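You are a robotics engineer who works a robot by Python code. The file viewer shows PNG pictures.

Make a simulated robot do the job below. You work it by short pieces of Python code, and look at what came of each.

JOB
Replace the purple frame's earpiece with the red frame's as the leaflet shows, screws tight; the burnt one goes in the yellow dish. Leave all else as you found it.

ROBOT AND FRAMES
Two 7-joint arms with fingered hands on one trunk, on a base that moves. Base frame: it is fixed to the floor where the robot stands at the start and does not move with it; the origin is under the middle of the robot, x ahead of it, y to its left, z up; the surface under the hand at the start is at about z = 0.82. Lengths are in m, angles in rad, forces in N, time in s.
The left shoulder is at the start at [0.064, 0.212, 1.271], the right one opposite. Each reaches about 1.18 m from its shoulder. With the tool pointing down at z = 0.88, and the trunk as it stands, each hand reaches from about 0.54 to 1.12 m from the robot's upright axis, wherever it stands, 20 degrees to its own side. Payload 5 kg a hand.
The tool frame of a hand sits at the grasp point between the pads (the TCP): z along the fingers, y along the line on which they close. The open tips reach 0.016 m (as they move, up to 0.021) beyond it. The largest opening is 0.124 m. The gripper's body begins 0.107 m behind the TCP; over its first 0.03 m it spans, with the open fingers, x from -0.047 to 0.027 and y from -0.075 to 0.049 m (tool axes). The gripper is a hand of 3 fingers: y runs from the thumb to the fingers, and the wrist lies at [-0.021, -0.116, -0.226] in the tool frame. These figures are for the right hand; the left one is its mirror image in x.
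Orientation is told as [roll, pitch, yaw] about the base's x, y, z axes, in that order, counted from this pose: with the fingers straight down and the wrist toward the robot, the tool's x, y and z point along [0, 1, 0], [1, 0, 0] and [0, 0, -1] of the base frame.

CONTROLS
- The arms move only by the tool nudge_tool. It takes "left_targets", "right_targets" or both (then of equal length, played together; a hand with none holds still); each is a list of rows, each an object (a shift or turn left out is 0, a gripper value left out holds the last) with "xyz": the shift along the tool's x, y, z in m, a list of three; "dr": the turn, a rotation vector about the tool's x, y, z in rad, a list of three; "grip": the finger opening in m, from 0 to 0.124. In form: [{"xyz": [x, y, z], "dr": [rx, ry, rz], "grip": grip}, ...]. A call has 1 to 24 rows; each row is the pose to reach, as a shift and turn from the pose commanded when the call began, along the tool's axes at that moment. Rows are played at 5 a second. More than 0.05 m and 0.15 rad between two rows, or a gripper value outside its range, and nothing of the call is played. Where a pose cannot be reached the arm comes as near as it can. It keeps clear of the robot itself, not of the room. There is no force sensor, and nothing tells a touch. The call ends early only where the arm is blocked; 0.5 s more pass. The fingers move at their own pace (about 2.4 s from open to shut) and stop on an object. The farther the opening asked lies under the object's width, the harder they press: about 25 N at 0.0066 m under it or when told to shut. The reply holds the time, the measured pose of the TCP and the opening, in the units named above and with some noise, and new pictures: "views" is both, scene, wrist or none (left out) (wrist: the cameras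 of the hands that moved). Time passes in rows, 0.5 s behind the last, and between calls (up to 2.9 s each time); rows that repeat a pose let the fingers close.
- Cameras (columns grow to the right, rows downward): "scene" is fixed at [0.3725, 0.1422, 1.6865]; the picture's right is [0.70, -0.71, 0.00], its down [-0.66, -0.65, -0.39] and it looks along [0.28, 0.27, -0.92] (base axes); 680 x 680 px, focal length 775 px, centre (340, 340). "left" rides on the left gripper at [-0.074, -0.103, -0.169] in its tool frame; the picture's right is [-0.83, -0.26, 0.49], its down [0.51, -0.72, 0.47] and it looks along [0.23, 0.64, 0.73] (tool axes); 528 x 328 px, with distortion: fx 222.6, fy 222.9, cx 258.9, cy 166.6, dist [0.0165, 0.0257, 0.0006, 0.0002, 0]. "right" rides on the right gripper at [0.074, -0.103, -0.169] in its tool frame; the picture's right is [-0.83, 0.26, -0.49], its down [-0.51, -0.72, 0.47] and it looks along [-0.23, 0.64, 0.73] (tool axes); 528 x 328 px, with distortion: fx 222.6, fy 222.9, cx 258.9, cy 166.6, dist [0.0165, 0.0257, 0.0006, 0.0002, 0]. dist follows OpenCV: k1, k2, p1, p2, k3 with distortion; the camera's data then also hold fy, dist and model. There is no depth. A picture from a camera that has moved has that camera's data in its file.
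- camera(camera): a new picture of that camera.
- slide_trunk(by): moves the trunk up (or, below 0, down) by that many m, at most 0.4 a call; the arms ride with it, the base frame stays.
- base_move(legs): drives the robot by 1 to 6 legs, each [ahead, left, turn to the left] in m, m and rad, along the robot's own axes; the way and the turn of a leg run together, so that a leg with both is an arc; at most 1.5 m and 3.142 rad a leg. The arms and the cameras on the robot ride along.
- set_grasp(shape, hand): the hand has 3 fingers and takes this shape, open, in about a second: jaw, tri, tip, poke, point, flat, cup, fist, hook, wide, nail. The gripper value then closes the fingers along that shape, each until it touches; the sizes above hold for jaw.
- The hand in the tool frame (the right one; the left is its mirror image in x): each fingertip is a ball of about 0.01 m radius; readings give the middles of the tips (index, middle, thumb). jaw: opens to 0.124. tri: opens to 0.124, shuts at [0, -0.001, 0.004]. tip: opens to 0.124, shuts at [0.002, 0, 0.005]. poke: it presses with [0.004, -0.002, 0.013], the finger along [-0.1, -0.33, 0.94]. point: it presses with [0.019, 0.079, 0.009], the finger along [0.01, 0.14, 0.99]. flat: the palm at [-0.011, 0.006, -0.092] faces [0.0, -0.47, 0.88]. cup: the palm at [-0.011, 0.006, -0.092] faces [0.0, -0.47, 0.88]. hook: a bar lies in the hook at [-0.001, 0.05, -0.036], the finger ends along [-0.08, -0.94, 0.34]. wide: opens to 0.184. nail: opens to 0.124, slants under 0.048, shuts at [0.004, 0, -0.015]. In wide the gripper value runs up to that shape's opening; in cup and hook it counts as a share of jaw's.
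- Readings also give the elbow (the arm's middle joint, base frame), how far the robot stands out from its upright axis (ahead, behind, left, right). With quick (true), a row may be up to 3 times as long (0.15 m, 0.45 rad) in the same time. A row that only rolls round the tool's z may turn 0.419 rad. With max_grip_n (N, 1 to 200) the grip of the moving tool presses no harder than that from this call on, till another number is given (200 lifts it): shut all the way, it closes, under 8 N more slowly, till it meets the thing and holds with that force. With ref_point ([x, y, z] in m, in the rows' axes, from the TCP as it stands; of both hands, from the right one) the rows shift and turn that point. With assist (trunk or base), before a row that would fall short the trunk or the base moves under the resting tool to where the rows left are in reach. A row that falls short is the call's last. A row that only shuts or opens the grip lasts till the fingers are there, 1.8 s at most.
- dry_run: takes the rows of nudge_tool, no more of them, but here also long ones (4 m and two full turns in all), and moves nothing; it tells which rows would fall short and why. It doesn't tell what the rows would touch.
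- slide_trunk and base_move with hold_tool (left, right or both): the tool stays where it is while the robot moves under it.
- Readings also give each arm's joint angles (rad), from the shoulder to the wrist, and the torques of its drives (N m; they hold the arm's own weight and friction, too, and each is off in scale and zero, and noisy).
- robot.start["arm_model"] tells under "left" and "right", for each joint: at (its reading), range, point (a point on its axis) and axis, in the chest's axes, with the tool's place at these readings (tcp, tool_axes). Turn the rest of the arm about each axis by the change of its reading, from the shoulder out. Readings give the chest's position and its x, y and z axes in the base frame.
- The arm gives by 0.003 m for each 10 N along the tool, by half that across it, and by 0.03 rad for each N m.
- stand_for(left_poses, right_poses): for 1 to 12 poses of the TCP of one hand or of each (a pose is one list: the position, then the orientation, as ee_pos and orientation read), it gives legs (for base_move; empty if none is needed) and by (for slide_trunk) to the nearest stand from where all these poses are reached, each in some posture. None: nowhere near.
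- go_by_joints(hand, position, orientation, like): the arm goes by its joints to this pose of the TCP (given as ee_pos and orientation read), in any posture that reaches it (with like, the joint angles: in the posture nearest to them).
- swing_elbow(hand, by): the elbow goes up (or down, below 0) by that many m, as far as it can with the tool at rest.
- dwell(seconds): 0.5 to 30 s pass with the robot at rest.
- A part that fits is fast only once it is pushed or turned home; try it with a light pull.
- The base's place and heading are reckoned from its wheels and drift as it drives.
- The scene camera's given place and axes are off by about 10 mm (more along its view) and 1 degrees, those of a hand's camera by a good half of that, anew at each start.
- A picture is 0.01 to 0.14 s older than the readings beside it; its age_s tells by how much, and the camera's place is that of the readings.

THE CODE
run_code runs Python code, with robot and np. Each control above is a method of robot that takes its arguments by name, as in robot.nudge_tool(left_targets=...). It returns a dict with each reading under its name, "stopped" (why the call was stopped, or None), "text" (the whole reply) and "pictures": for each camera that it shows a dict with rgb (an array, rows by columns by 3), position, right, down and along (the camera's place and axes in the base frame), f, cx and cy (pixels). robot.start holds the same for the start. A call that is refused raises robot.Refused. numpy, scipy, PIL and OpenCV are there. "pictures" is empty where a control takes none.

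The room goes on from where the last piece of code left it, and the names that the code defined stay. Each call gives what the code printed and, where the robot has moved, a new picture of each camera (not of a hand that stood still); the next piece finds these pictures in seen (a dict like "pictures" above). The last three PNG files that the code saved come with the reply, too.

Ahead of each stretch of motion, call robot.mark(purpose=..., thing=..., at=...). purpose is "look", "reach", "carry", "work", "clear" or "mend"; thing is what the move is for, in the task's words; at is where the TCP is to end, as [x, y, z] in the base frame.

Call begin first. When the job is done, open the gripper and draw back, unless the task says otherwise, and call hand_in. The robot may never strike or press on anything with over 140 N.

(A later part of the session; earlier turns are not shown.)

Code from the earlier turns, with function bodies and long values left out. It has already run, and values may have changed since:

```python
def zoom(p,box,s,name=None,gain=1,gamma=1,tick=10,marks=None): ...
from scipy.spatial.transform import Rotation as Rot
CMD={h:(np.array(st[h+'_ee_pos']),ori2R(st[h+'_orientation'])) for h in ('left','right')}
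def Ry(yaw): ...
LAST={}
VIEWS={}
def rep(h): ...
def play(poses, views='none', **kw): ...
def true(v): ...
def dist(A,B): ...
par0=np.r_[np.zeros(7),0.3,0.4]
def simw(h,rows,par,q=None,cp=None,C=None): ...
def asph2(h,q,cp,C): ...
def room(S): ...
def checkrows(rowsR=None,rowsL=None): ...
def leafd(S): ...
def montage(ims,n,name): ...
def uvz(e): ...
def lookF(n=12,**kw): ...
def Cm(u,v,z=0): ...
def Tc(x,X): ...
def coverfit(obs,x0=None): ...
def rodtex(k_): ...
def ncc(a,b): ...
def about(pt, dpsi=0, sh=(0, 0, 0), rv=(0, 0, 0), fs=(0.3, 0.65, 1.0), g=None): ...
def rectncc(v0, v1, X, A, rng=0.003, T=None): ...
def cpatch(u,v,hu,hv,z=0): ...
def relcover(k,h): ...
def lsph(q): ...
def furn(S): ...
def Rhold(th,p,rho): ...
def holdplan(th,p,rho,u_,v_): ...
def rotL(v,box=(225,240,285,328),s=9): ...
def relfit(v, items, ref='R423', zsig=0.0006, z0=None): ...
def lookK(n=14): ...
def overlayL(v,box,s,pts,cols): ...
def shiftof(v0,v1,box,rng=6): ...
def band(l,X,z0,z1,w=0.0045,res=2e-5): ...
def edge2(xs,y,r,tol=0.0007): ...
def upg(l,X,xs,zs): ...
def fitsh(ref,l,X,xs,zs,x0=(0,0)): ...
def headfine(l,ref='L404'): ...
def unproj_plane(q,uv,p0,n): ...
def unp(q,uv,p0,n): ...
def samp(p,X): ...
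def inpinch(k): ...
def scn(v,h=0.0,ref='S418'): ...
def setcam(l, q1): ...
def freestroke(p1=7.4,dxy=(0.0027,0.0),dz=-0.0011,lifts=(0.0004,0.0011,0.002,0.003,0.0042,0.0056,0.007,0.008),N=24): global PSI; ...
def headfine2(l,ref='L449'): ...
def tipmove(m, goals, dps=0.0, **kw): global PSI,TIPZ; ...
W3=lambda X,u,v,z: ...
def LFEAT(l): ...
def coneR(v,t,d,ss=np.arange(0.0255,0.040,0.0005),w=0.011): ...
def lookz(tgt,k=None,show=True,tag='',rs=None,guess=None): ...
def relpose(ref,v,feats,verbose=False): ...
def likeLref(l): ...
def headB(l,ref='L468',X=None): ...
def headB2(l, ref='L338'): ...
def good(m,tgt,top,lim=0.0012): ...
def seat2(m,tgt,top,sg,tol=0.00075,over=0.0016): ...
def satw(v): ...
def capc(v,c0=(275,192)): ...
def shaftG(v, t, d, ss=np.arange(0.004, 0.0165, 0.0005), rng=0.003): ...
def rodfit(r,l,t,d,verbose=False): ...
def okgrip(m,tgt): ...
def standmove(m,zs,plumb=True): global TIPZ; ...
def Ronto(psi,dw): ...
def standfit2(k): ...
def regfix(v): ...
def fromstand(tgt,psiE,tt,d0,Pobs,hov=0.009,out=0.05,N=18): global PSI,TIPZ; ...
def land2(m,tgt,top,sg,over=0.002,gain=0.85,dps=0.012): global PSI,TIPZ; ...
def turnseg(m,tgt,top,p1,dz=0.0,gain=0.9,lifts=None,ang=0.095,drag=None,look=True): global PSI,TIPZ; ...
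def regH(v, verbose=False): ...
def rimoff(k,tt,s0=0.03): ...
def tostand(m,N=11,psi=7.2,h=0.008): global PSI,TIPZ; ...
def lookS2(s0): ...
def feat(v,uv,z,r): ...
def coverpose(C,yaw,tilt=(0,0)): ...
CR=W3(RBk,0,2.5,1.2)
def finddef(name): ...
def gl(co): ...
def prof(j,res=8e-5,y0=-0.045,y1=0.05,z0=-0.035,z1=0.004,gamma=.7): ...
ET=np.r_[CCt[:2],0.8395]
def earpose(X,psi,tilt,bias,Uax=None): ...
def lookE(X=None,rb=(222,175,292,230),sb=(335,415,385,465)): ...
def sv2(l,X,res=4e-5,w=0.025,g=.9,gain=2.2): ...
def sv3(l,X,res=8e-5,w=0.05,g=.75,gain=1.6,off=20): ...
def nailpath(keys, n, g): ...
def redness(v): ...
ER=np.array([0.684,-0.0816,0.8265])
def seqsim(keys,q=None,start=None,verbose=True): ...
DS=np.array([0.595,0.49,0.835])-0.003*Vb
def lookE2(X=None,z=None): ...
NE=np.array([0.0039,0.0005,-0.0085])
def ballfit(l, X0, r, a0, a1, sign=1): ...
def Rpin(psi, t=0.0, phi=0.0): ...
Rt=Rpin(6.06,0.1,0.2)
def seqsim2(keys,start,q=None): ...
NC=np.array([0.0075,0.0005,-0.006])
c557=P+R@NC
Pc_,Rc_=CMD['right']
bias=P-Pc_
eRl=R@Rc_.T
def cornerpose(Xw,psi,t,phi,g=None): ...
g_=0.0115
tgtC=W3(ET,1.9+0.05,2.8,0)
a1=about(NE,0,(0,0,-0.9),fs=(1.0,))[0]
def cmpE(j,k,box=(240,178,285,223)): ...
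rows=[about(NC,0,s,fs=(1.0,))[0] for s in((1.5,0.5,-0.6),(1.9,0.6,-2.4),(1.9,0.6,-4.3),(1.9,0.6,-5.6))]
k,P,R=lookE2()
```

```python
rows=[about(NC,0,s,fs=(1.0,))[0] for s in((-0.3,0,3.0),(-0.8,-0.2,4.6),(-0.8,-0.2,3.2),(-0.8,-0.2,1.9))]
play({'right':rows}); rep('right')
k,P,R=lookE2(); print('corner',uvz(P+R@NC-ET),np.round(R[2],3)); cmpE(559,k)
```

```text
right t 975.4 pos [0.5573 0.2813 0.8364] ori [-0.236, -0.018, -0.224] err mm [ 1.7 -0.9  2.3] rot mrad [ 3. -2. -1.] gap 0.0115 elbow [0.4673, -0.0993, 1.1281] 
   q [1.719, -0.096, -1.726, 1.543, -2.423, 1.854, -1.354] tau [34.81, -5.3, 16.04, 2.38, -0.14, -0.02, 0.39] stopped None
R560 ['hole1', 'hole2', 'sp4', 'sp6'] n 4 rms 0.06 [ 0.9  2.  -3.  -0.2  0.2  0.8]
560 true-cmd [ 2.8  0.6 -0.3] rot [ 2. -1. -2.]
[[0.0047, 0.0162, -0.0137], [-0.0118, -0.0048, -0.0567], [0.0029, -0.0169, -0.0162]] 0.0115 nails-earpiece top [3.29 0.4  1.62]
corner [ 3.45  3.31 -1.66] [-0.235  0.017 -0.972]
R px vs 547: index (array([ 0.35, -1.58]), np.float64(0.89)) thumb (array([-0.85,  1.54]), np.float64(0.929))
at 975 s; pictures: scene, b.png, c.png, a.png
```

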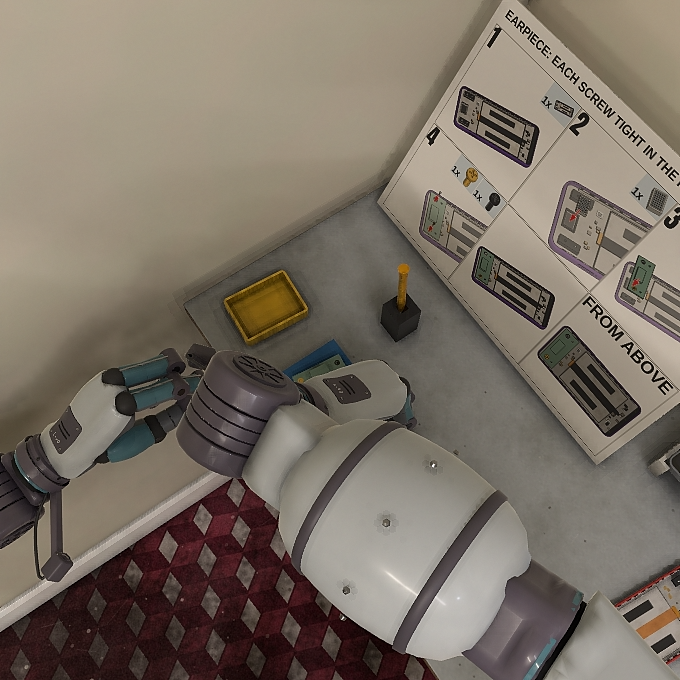

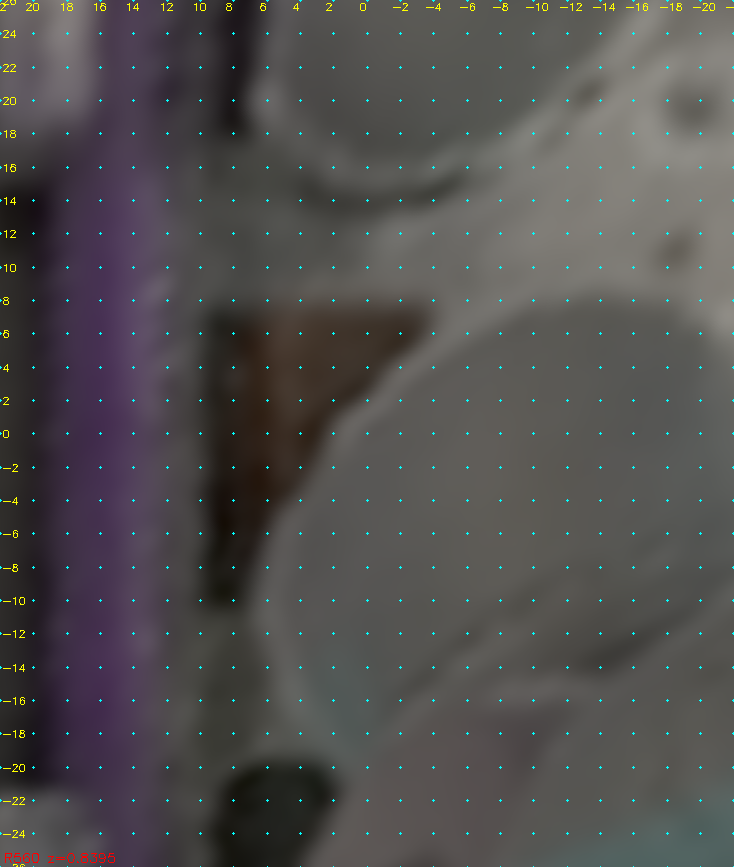

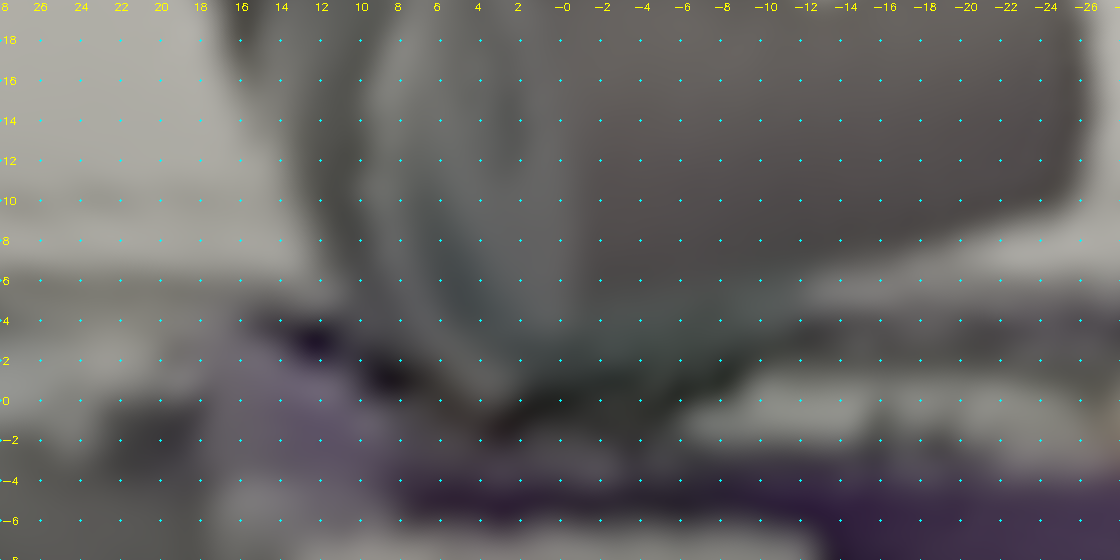

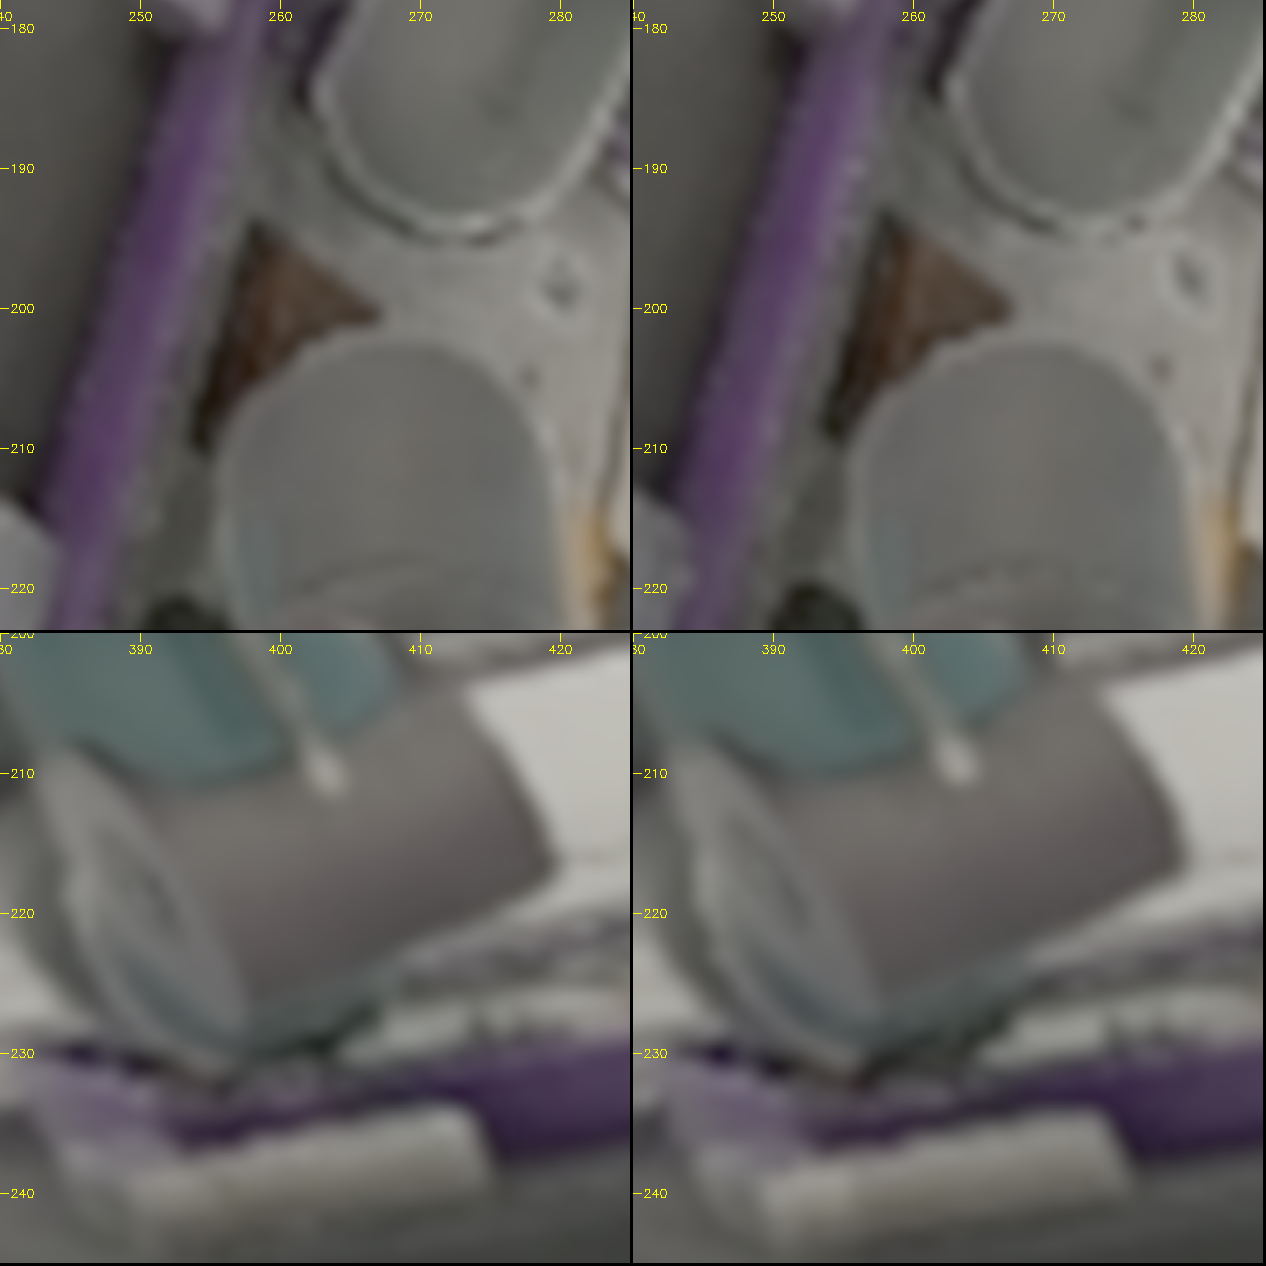

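```python
rows=[about(NC,0,s,fs=(1.0,))[0] for s in((-0.3,0,2.2),(-1.3,-0.3,2.8),(-1.3,-0.3,1.8),(-1.3,-0.3,0.7))]
play({'right':rows}); rep('right')
k,P,R=lookE2(); print('corner',uvz(P+R@NC-ET),np.round(R[2],3)); cmpE(560,k)
```

```text
right t 976.7 pos [0.5557 0.2807 0.8367] ori [-0.238, -0.016, -0.224] err mm [ 1.4 -1.5  1.9] rot mrad [ 2. -0. -1.] gap 0.0137 elbow [0.4644, -0.0992, 1.1269] 
   q [1.719, -0.094, -1.728, 1.55, -2.421, 1.855, -1.351] tau [36.8, -4.6, 15.03, 2.44, -0.21, 0.69, 0.39] stopped None
R561 ['hole1', 'hole2', 'sp4', 'sp6'] n 4 rms 0.09 [ 0.8  2.4 -3.1 -0.1  0.1  0.2]
561 true-cmd [ 1.9  0.3 -1.5] rot [ 1.  1. -1.]
[[0.005, 0.0171, -0.0145], [-0.0118, -0.0048, -0.0567], [0.0029, -0.0169, -0.0162]] 0.0137 nails-earpiece top [ 1.16 -0.39  1.15]
corner [ 1.32  2.51 -2.13] [-0.236  0.015 -0.972]
R px vs 547: index (array([ 0.95, -2.31]), np.float64(0.932)) thumb (array([-0.92,  1.71]), np.float64(0.932))
at 977 s; pictures: scene, b.png, c.png, a.png
```

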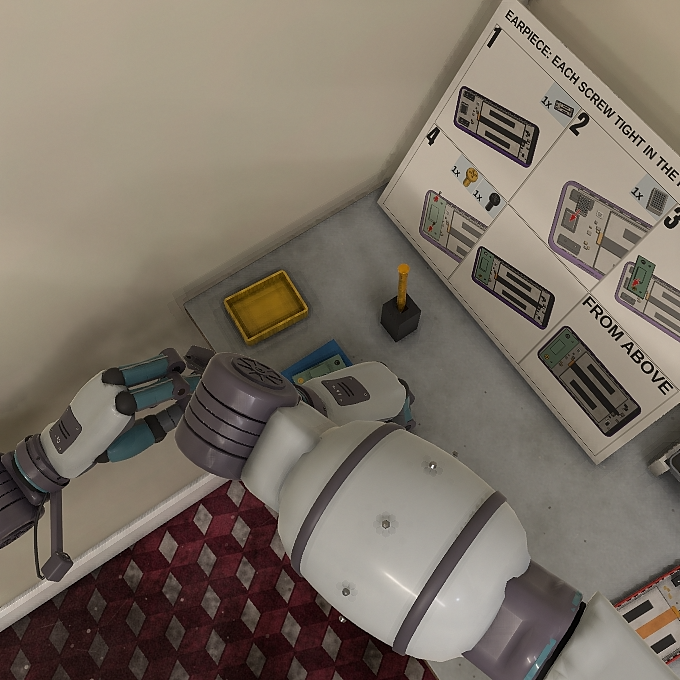

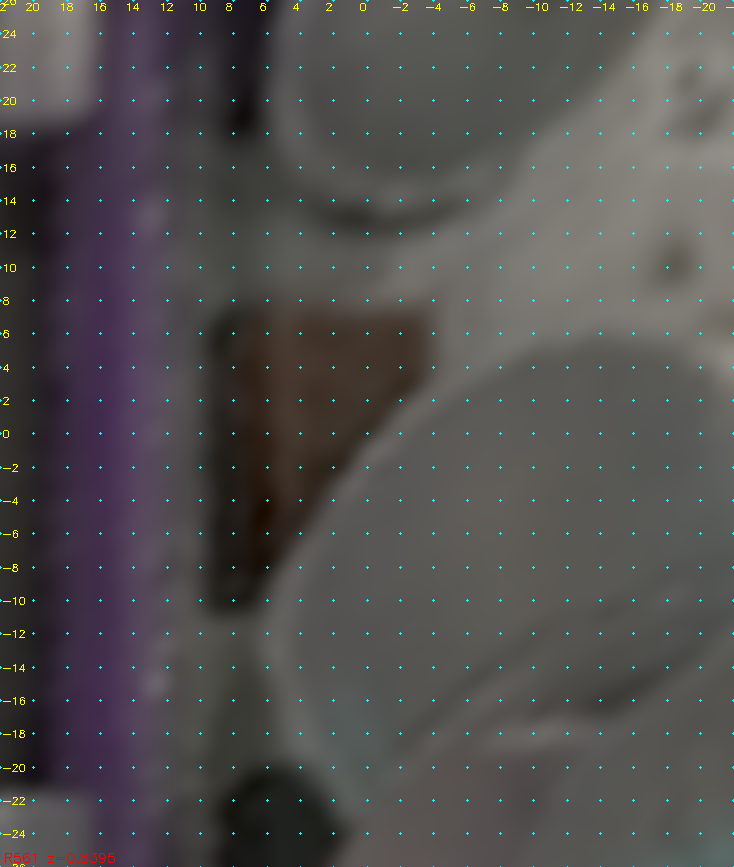

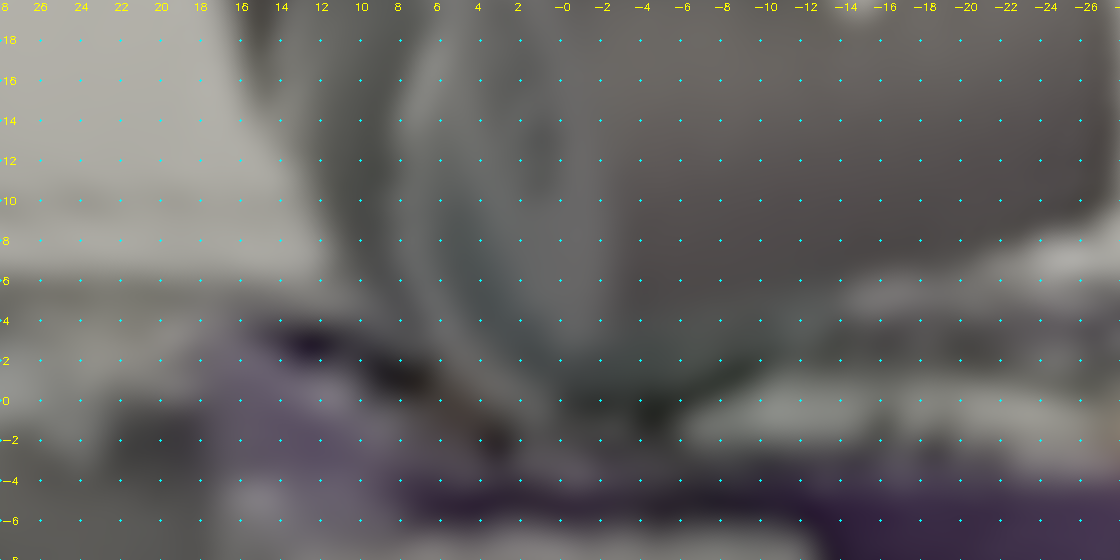

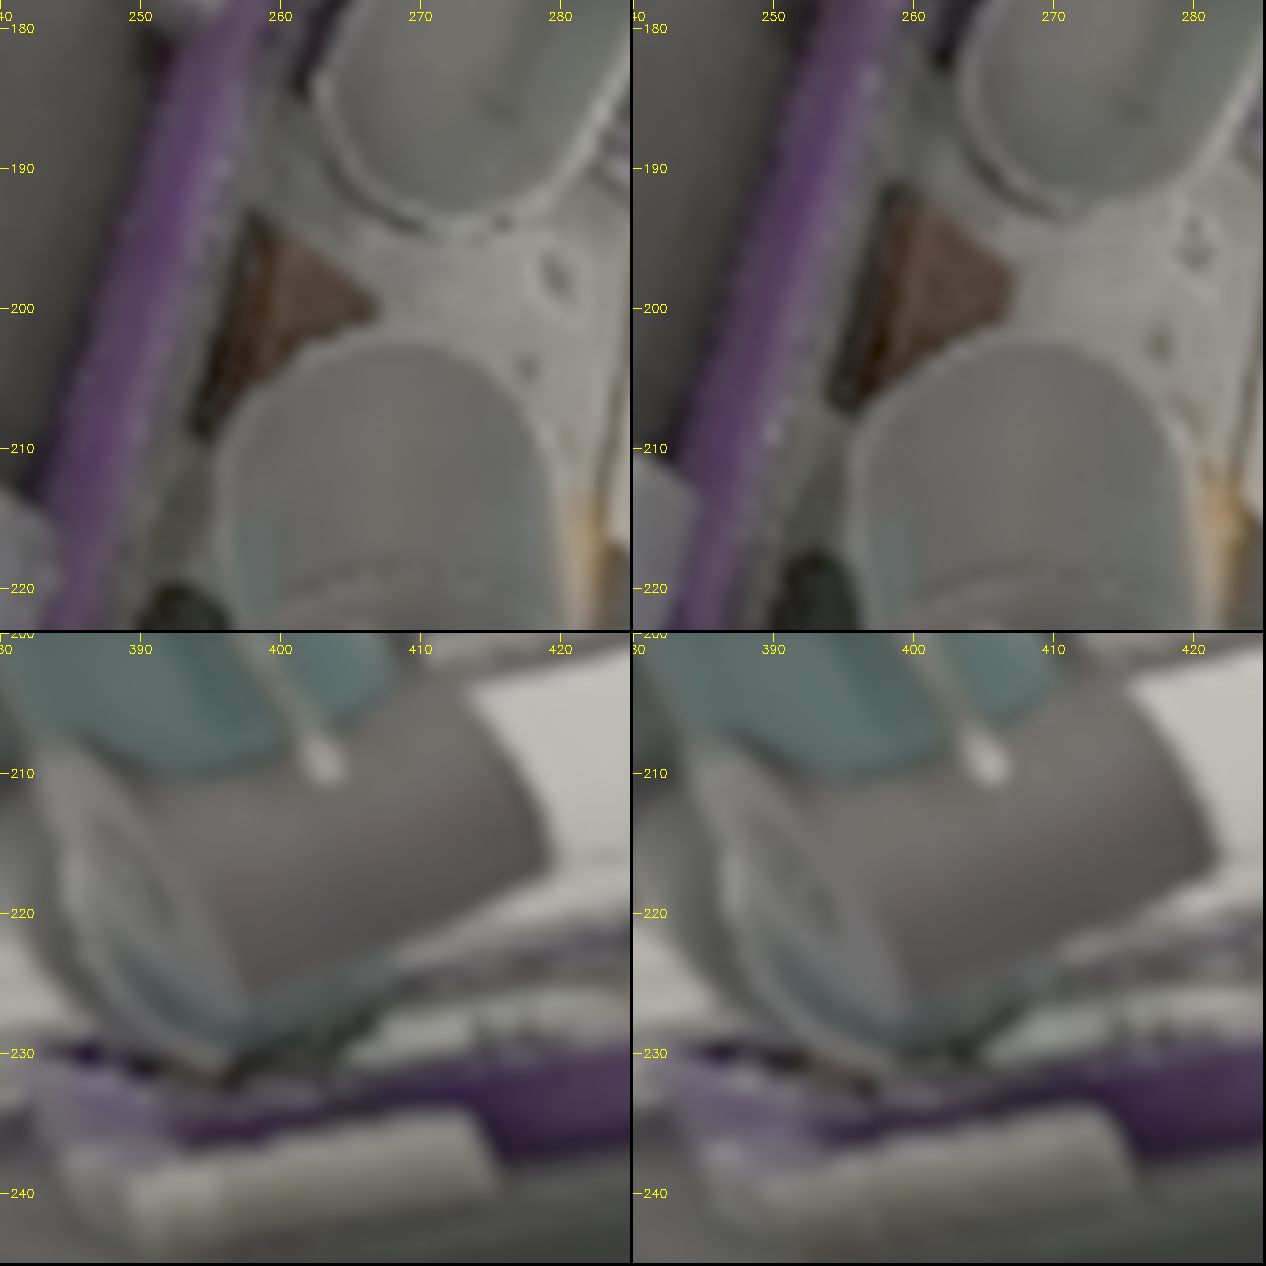

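```python
rows=[about(NC,0,s,fs=(1.0,),g=0.0)[0] for s in((0,0,-1.0),(0,0,-2.1),(0,0,-2.9),(0,0,-3.0))]
play({'right':rows+[rows[-1]]*3},max_grip_n=2.5); rep('right')
k,P,R=lookE2(); print('corner',uvz(P+R@NC-ET),np.round(R[2],3)); cmpE(561,k)
```

```text
right t 978.3 pos [0.5565 0.2806 0.8332] ori [-0.238, -0.012, -0.226] err mm [ 2.2 -1.6  1.4] rot mrad [ 3.  4. -3.] gap 0.0054 elbow [0.4658, -0.0979, 1.1238] 
   q [1.716, -0.094, -1.728, 1.546, -2.421, 1.852, -1.351] tau [34.5, -4.84, 14.57, 2.44, 0.05, 0.31, 0.23] stopped None
R562 ['hole1', 'hole2', 'sp4', 'sp6'] n 4 rms 0.06 [ 0.2  2.1 -2.1 -0.2  0.1  0.6]
562 true-cmd [ 2.1  0.4 -0.7] rot [ 3.  4. -3.]
[[0.0053, 0.013, -0.0154], [-0.0125, -0.0047, -0.0622], [0.0025, -0.009, -0.0186]] 0.0054 nails-earpiece top [ 1.35 -0.22 -1.11]
corner [ 1.5   2.69 -4.39] [-0.236  0.012 -0.972]
R px vs 547: index (array([0.26, 0.08]), np.float64(0.948)) thumb (array([ 2.57, -5.92]), np.float64(0.897))
at 978 s; pictures: scene, right, b.png, c.png, a.png
```

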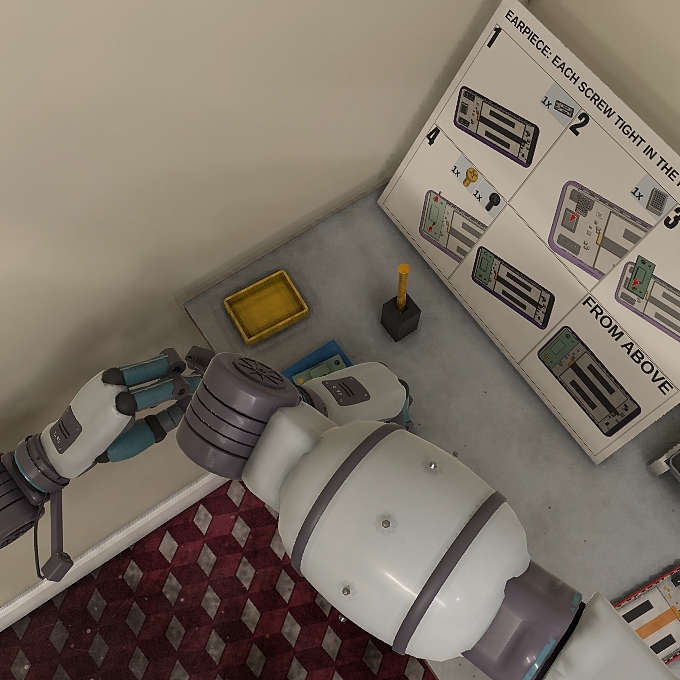

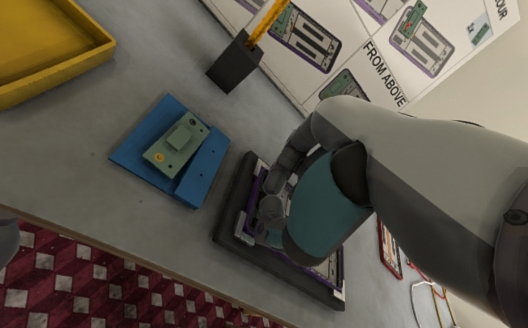

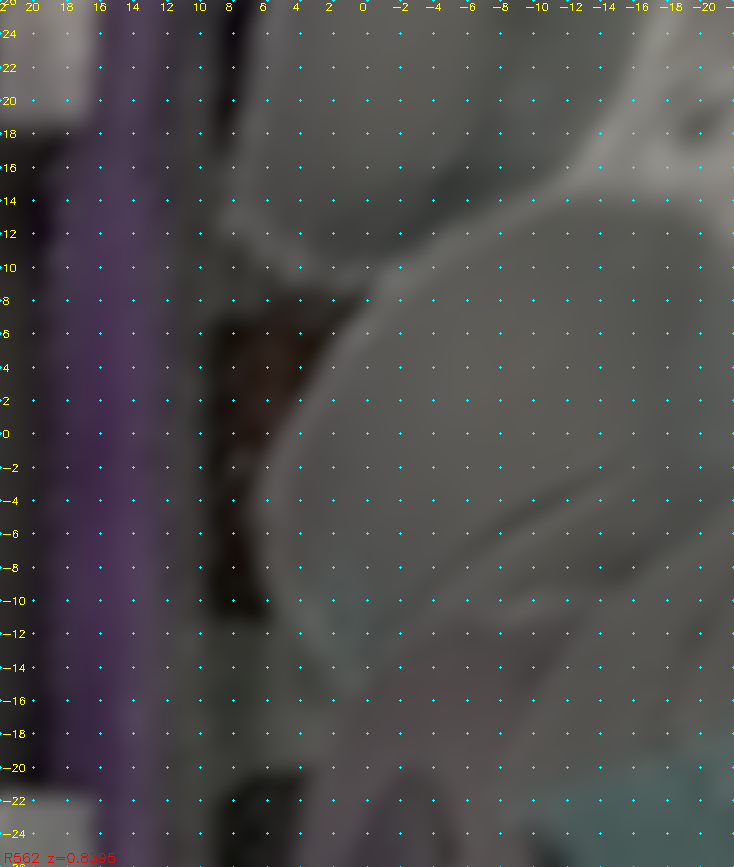

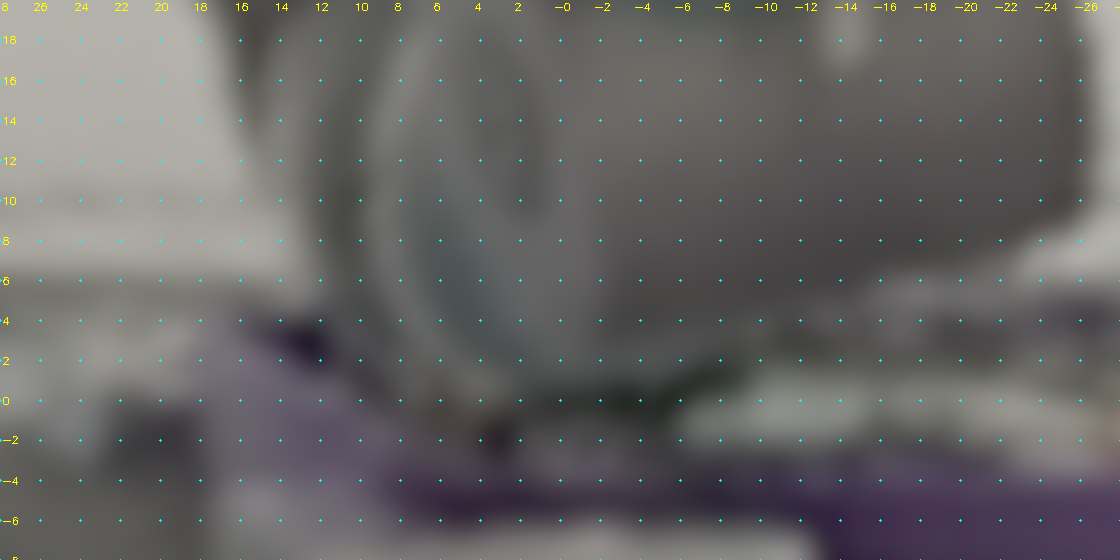

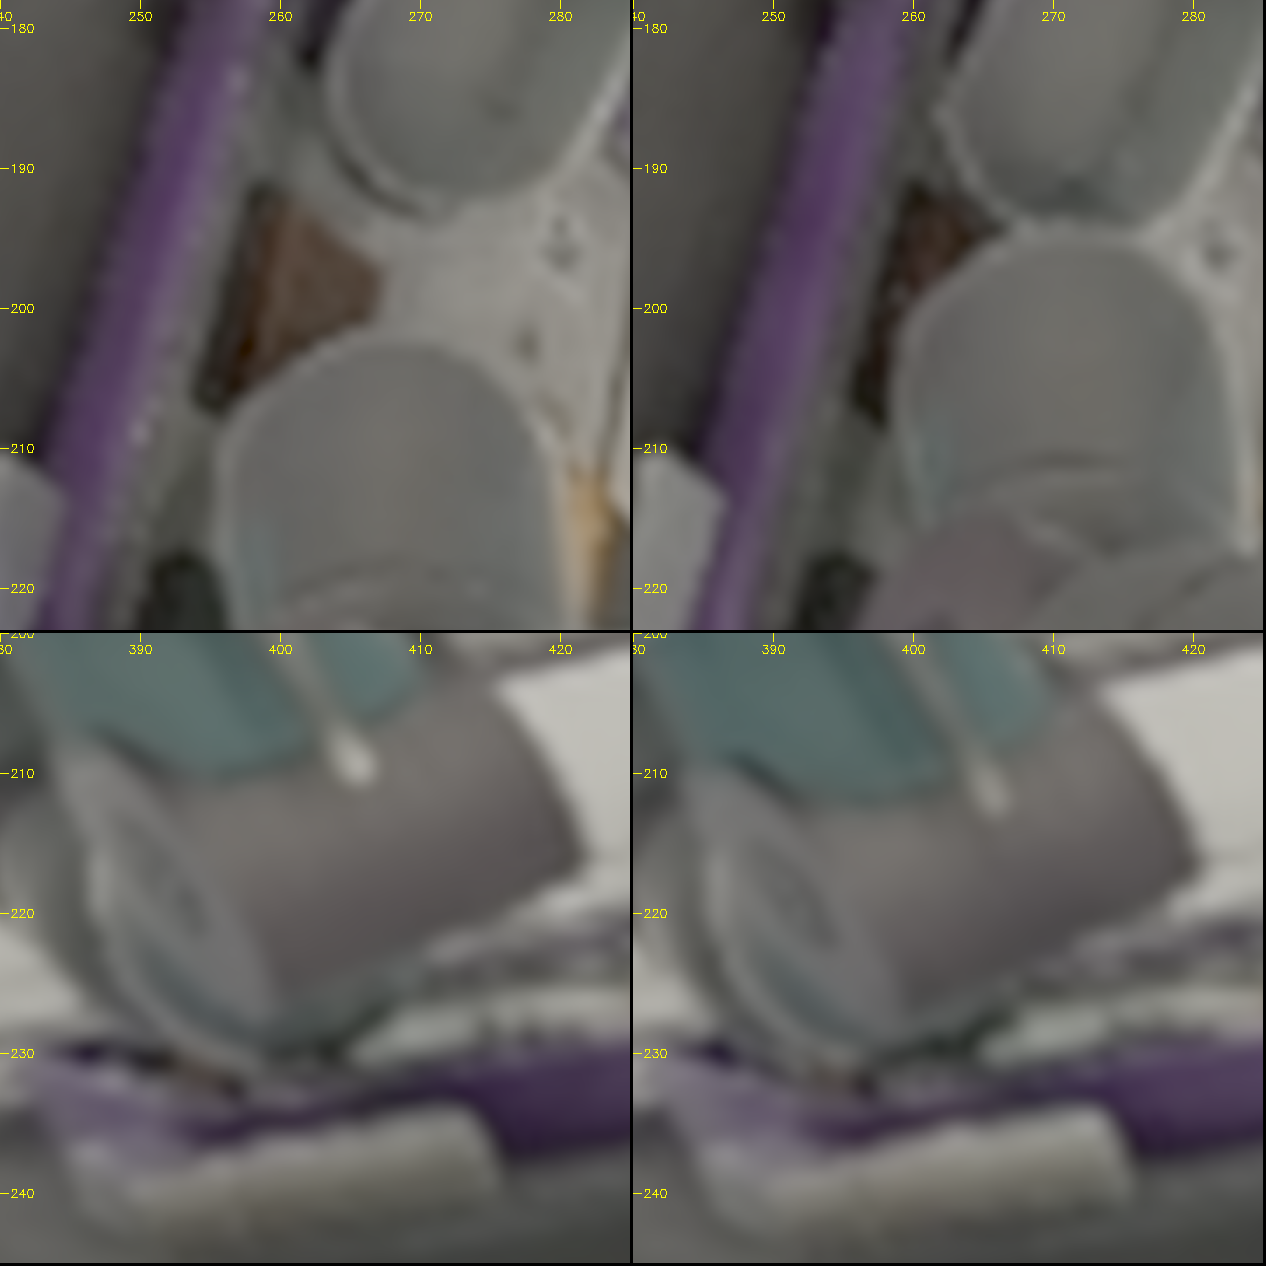

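```python
g_=0.0106
rows=[about(NC,0,s,fs=(1.0,),g=g_)[0] for s in((0,0,2.0),(0.1,0,3.0),(0.2,0,3.0),(0.2,0,3.0),(0.3,0,2.9),(0.3,0,2.2),(0.3,0,1.5))]
play({'right':rows}); rep('right')
k,P,R=lookE2(); print('corner',uvz(P+R@NC-ET),np.round(R[2],3)); cmpE(561,k)
```

```text
right t 979.9 pos [0.555  0.2806 0.8347] ori [-0.239, -0.012, -0.226] err mm [ 0.5 -1.5  1.4] rot mrad [ 2.  4. -3.] gap 0.0105 elbow [0.4653, -0.0989, 1.1229] 
   q [1.717, -0.096, -1.73, 1.548, -2.419, 1.855, -1.349] tau [36.92, -4.4, 16.06, 2.54, -0.5, 0.67, 0.36] stopped None
R563 ['hole1', 'hole2', 'sp4', 'sp5', 'sp6'] n 5 rms 0.08 [ 0.8  1.7 -2.2 -0.1  0.3  1.4]
563 true-cmd [ 1.   0.1 -1.3] rot [ 1.  4. -1.]
[[0.0052, 0.0152, -0.0138], [-0.0129, -0.0052, -0.0573], [0.0021, -0.0158, -0.0164]] 0.0105 nails-earpiece top [ 0.62 -0.71 -0.22]
corner [ 0.77  2.19 -3.51] [-0.237  0.012 -0.971]
R px vs 547: index (array([ 0.2 , -1.39]), np.float64(0.954)) thumb (array([-0.84,  0.57]), np.float64(0.944))
at 980 s; pictures: scene, right, b.png, c.png, a.png
```

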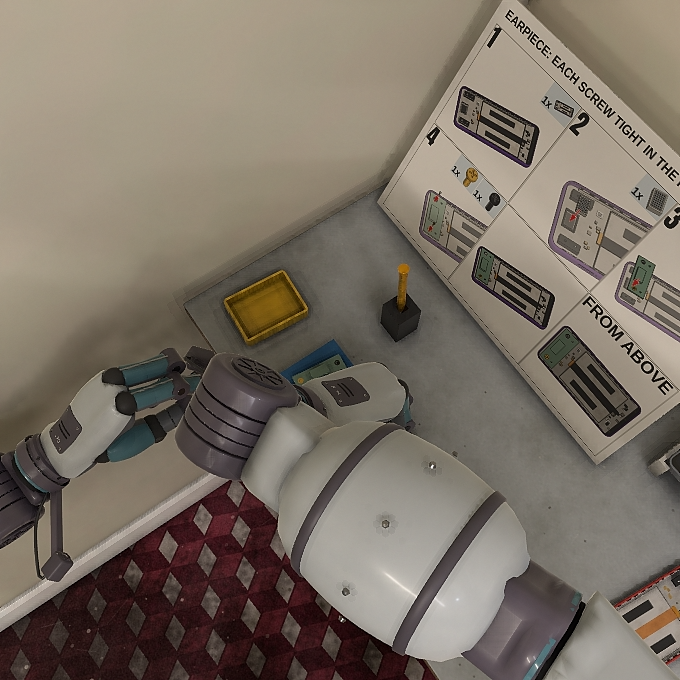

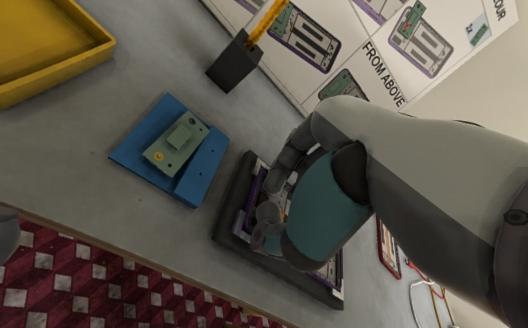

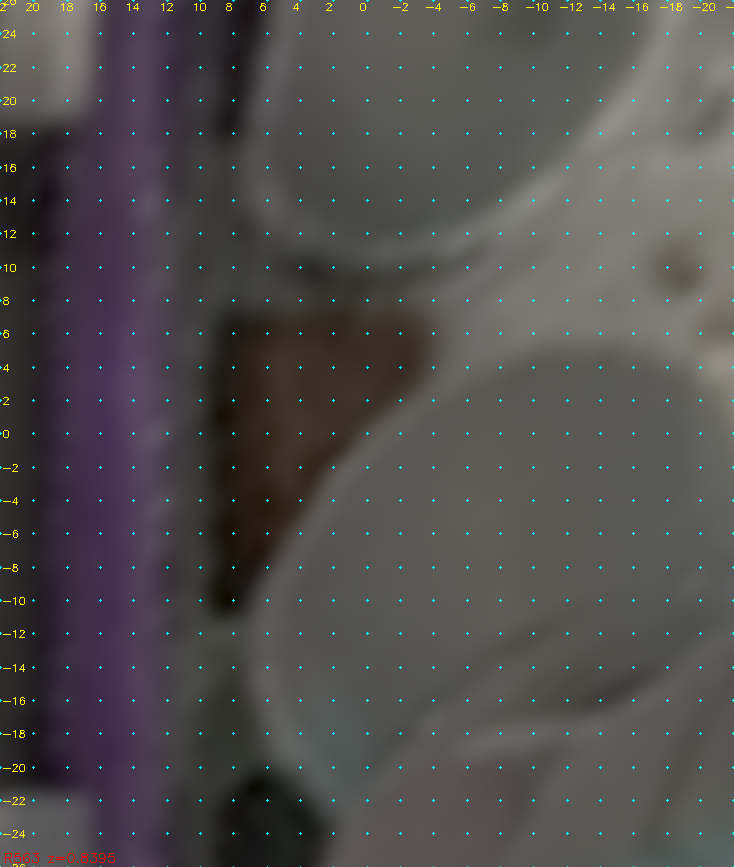

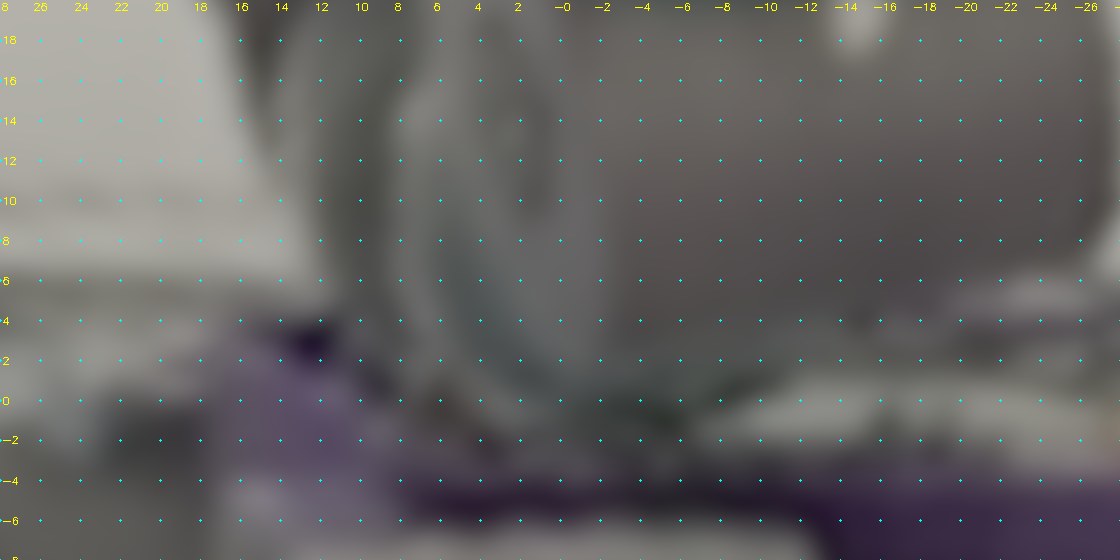

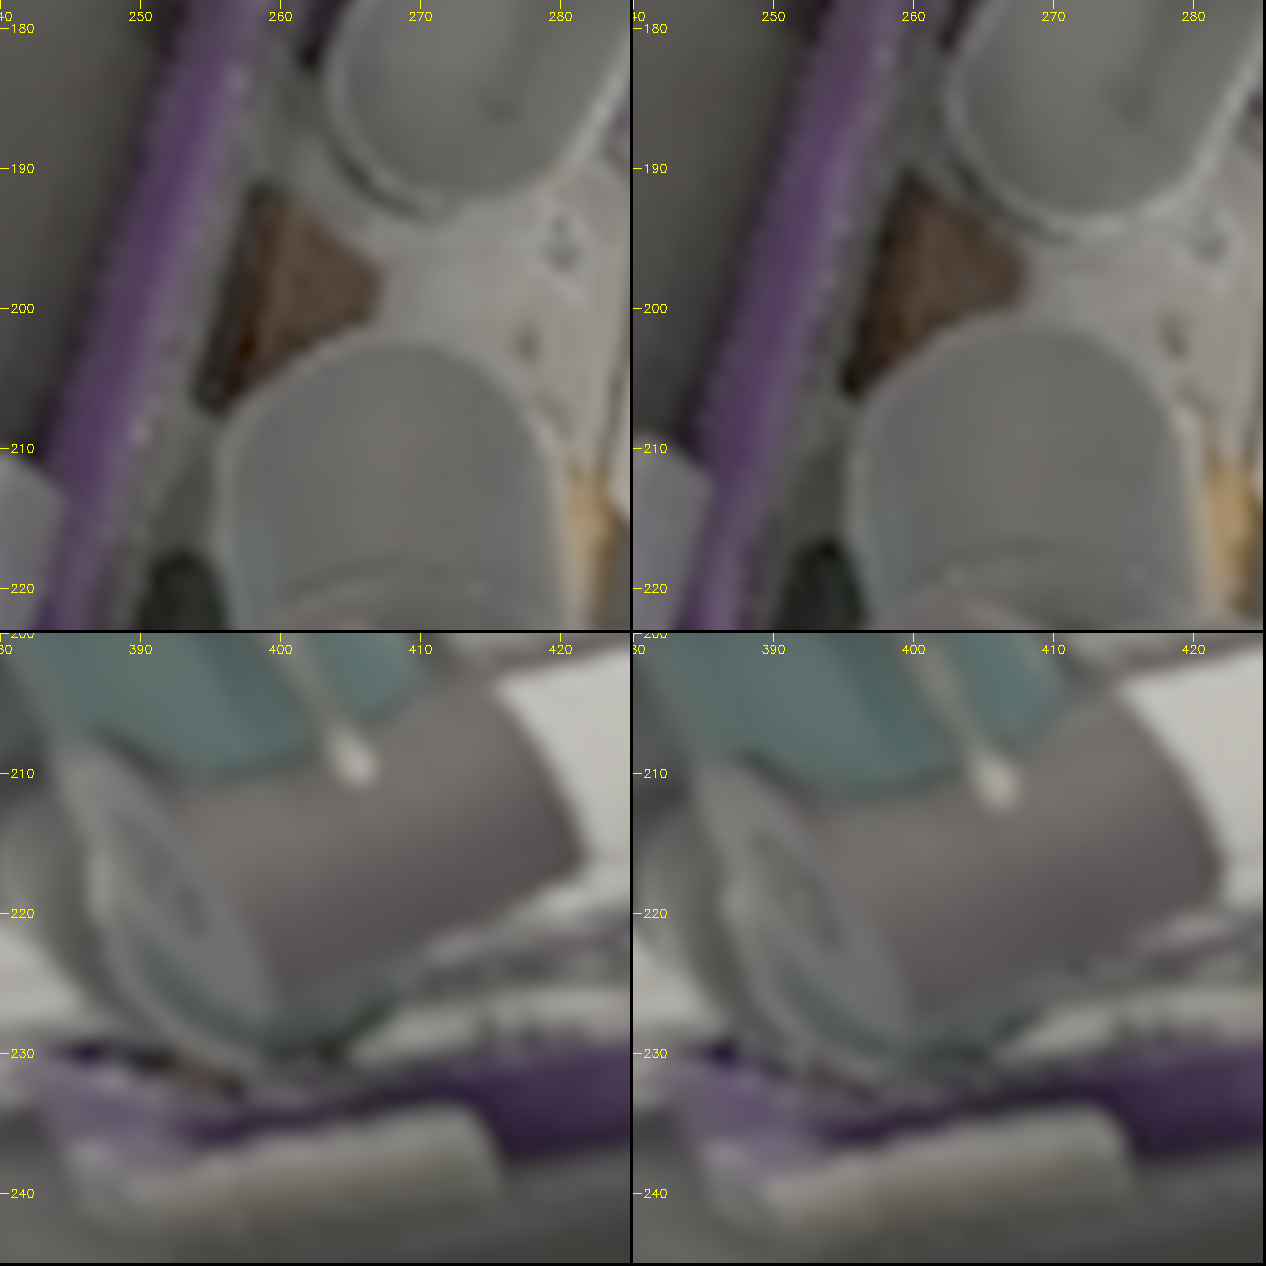

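```python
rows=[about(NC,0,s,fs=(1.0,))[0] for s in((0.1,0.1,-0.8),(0.2,0.2,-1.4))]
play({'right':rows}); rep('right')
k,P,R=lookE2(); print('corner',uvz(P+R@NC-ET),np.round(R[2],3)); cmpE(563,k)
```

```text
right t 980.5 pos [0.5552 0.2808 0.8345] ori [-0.238, -0.012, -0.224] err mm [ 0.4 -1.5  2.6] rot mrad [ 3.  4. -1.] gap 0.0105 elbow [0.4653, -0.0989, 1.1229] 
   q [1.717, -0.096, -1.73, 1.548, -2.419, 1.854, -1.349] tau [36.25, -2.51, 14.89, 1.35, -0.68, 0.35, 0.29] stopped None
R564 ['hole1', 'hole2', 'sp1', 'sp4', 'sp5', 'sp6'] n 6 rms 0.07 [ 0.8  1.7 -2.5  0.3  0.4  0.4]
564 true-cmd [ 0.8  0.2 -0.3] rot [ 2.  4. -1.]
[[0.0052, 0.0152, -0.0155], [-0.0129, -0.0052, -0.0573], [0.0021, -0.0158, -0.0164]] 0.0105 nails-earpiece top [ 0.59 -0.49 -0.64]
corner [ 0.74  2.41 -3.92] [-0.236  0.012 -0.972]
R px vs 547: index (array([ 0.52, -1.35]), np.float64(0.949)) thumb (array([-0.41,  0.69]), np.float64(0.933))
at 981 s; pictures: scene, b.png, c.png, a.png
```

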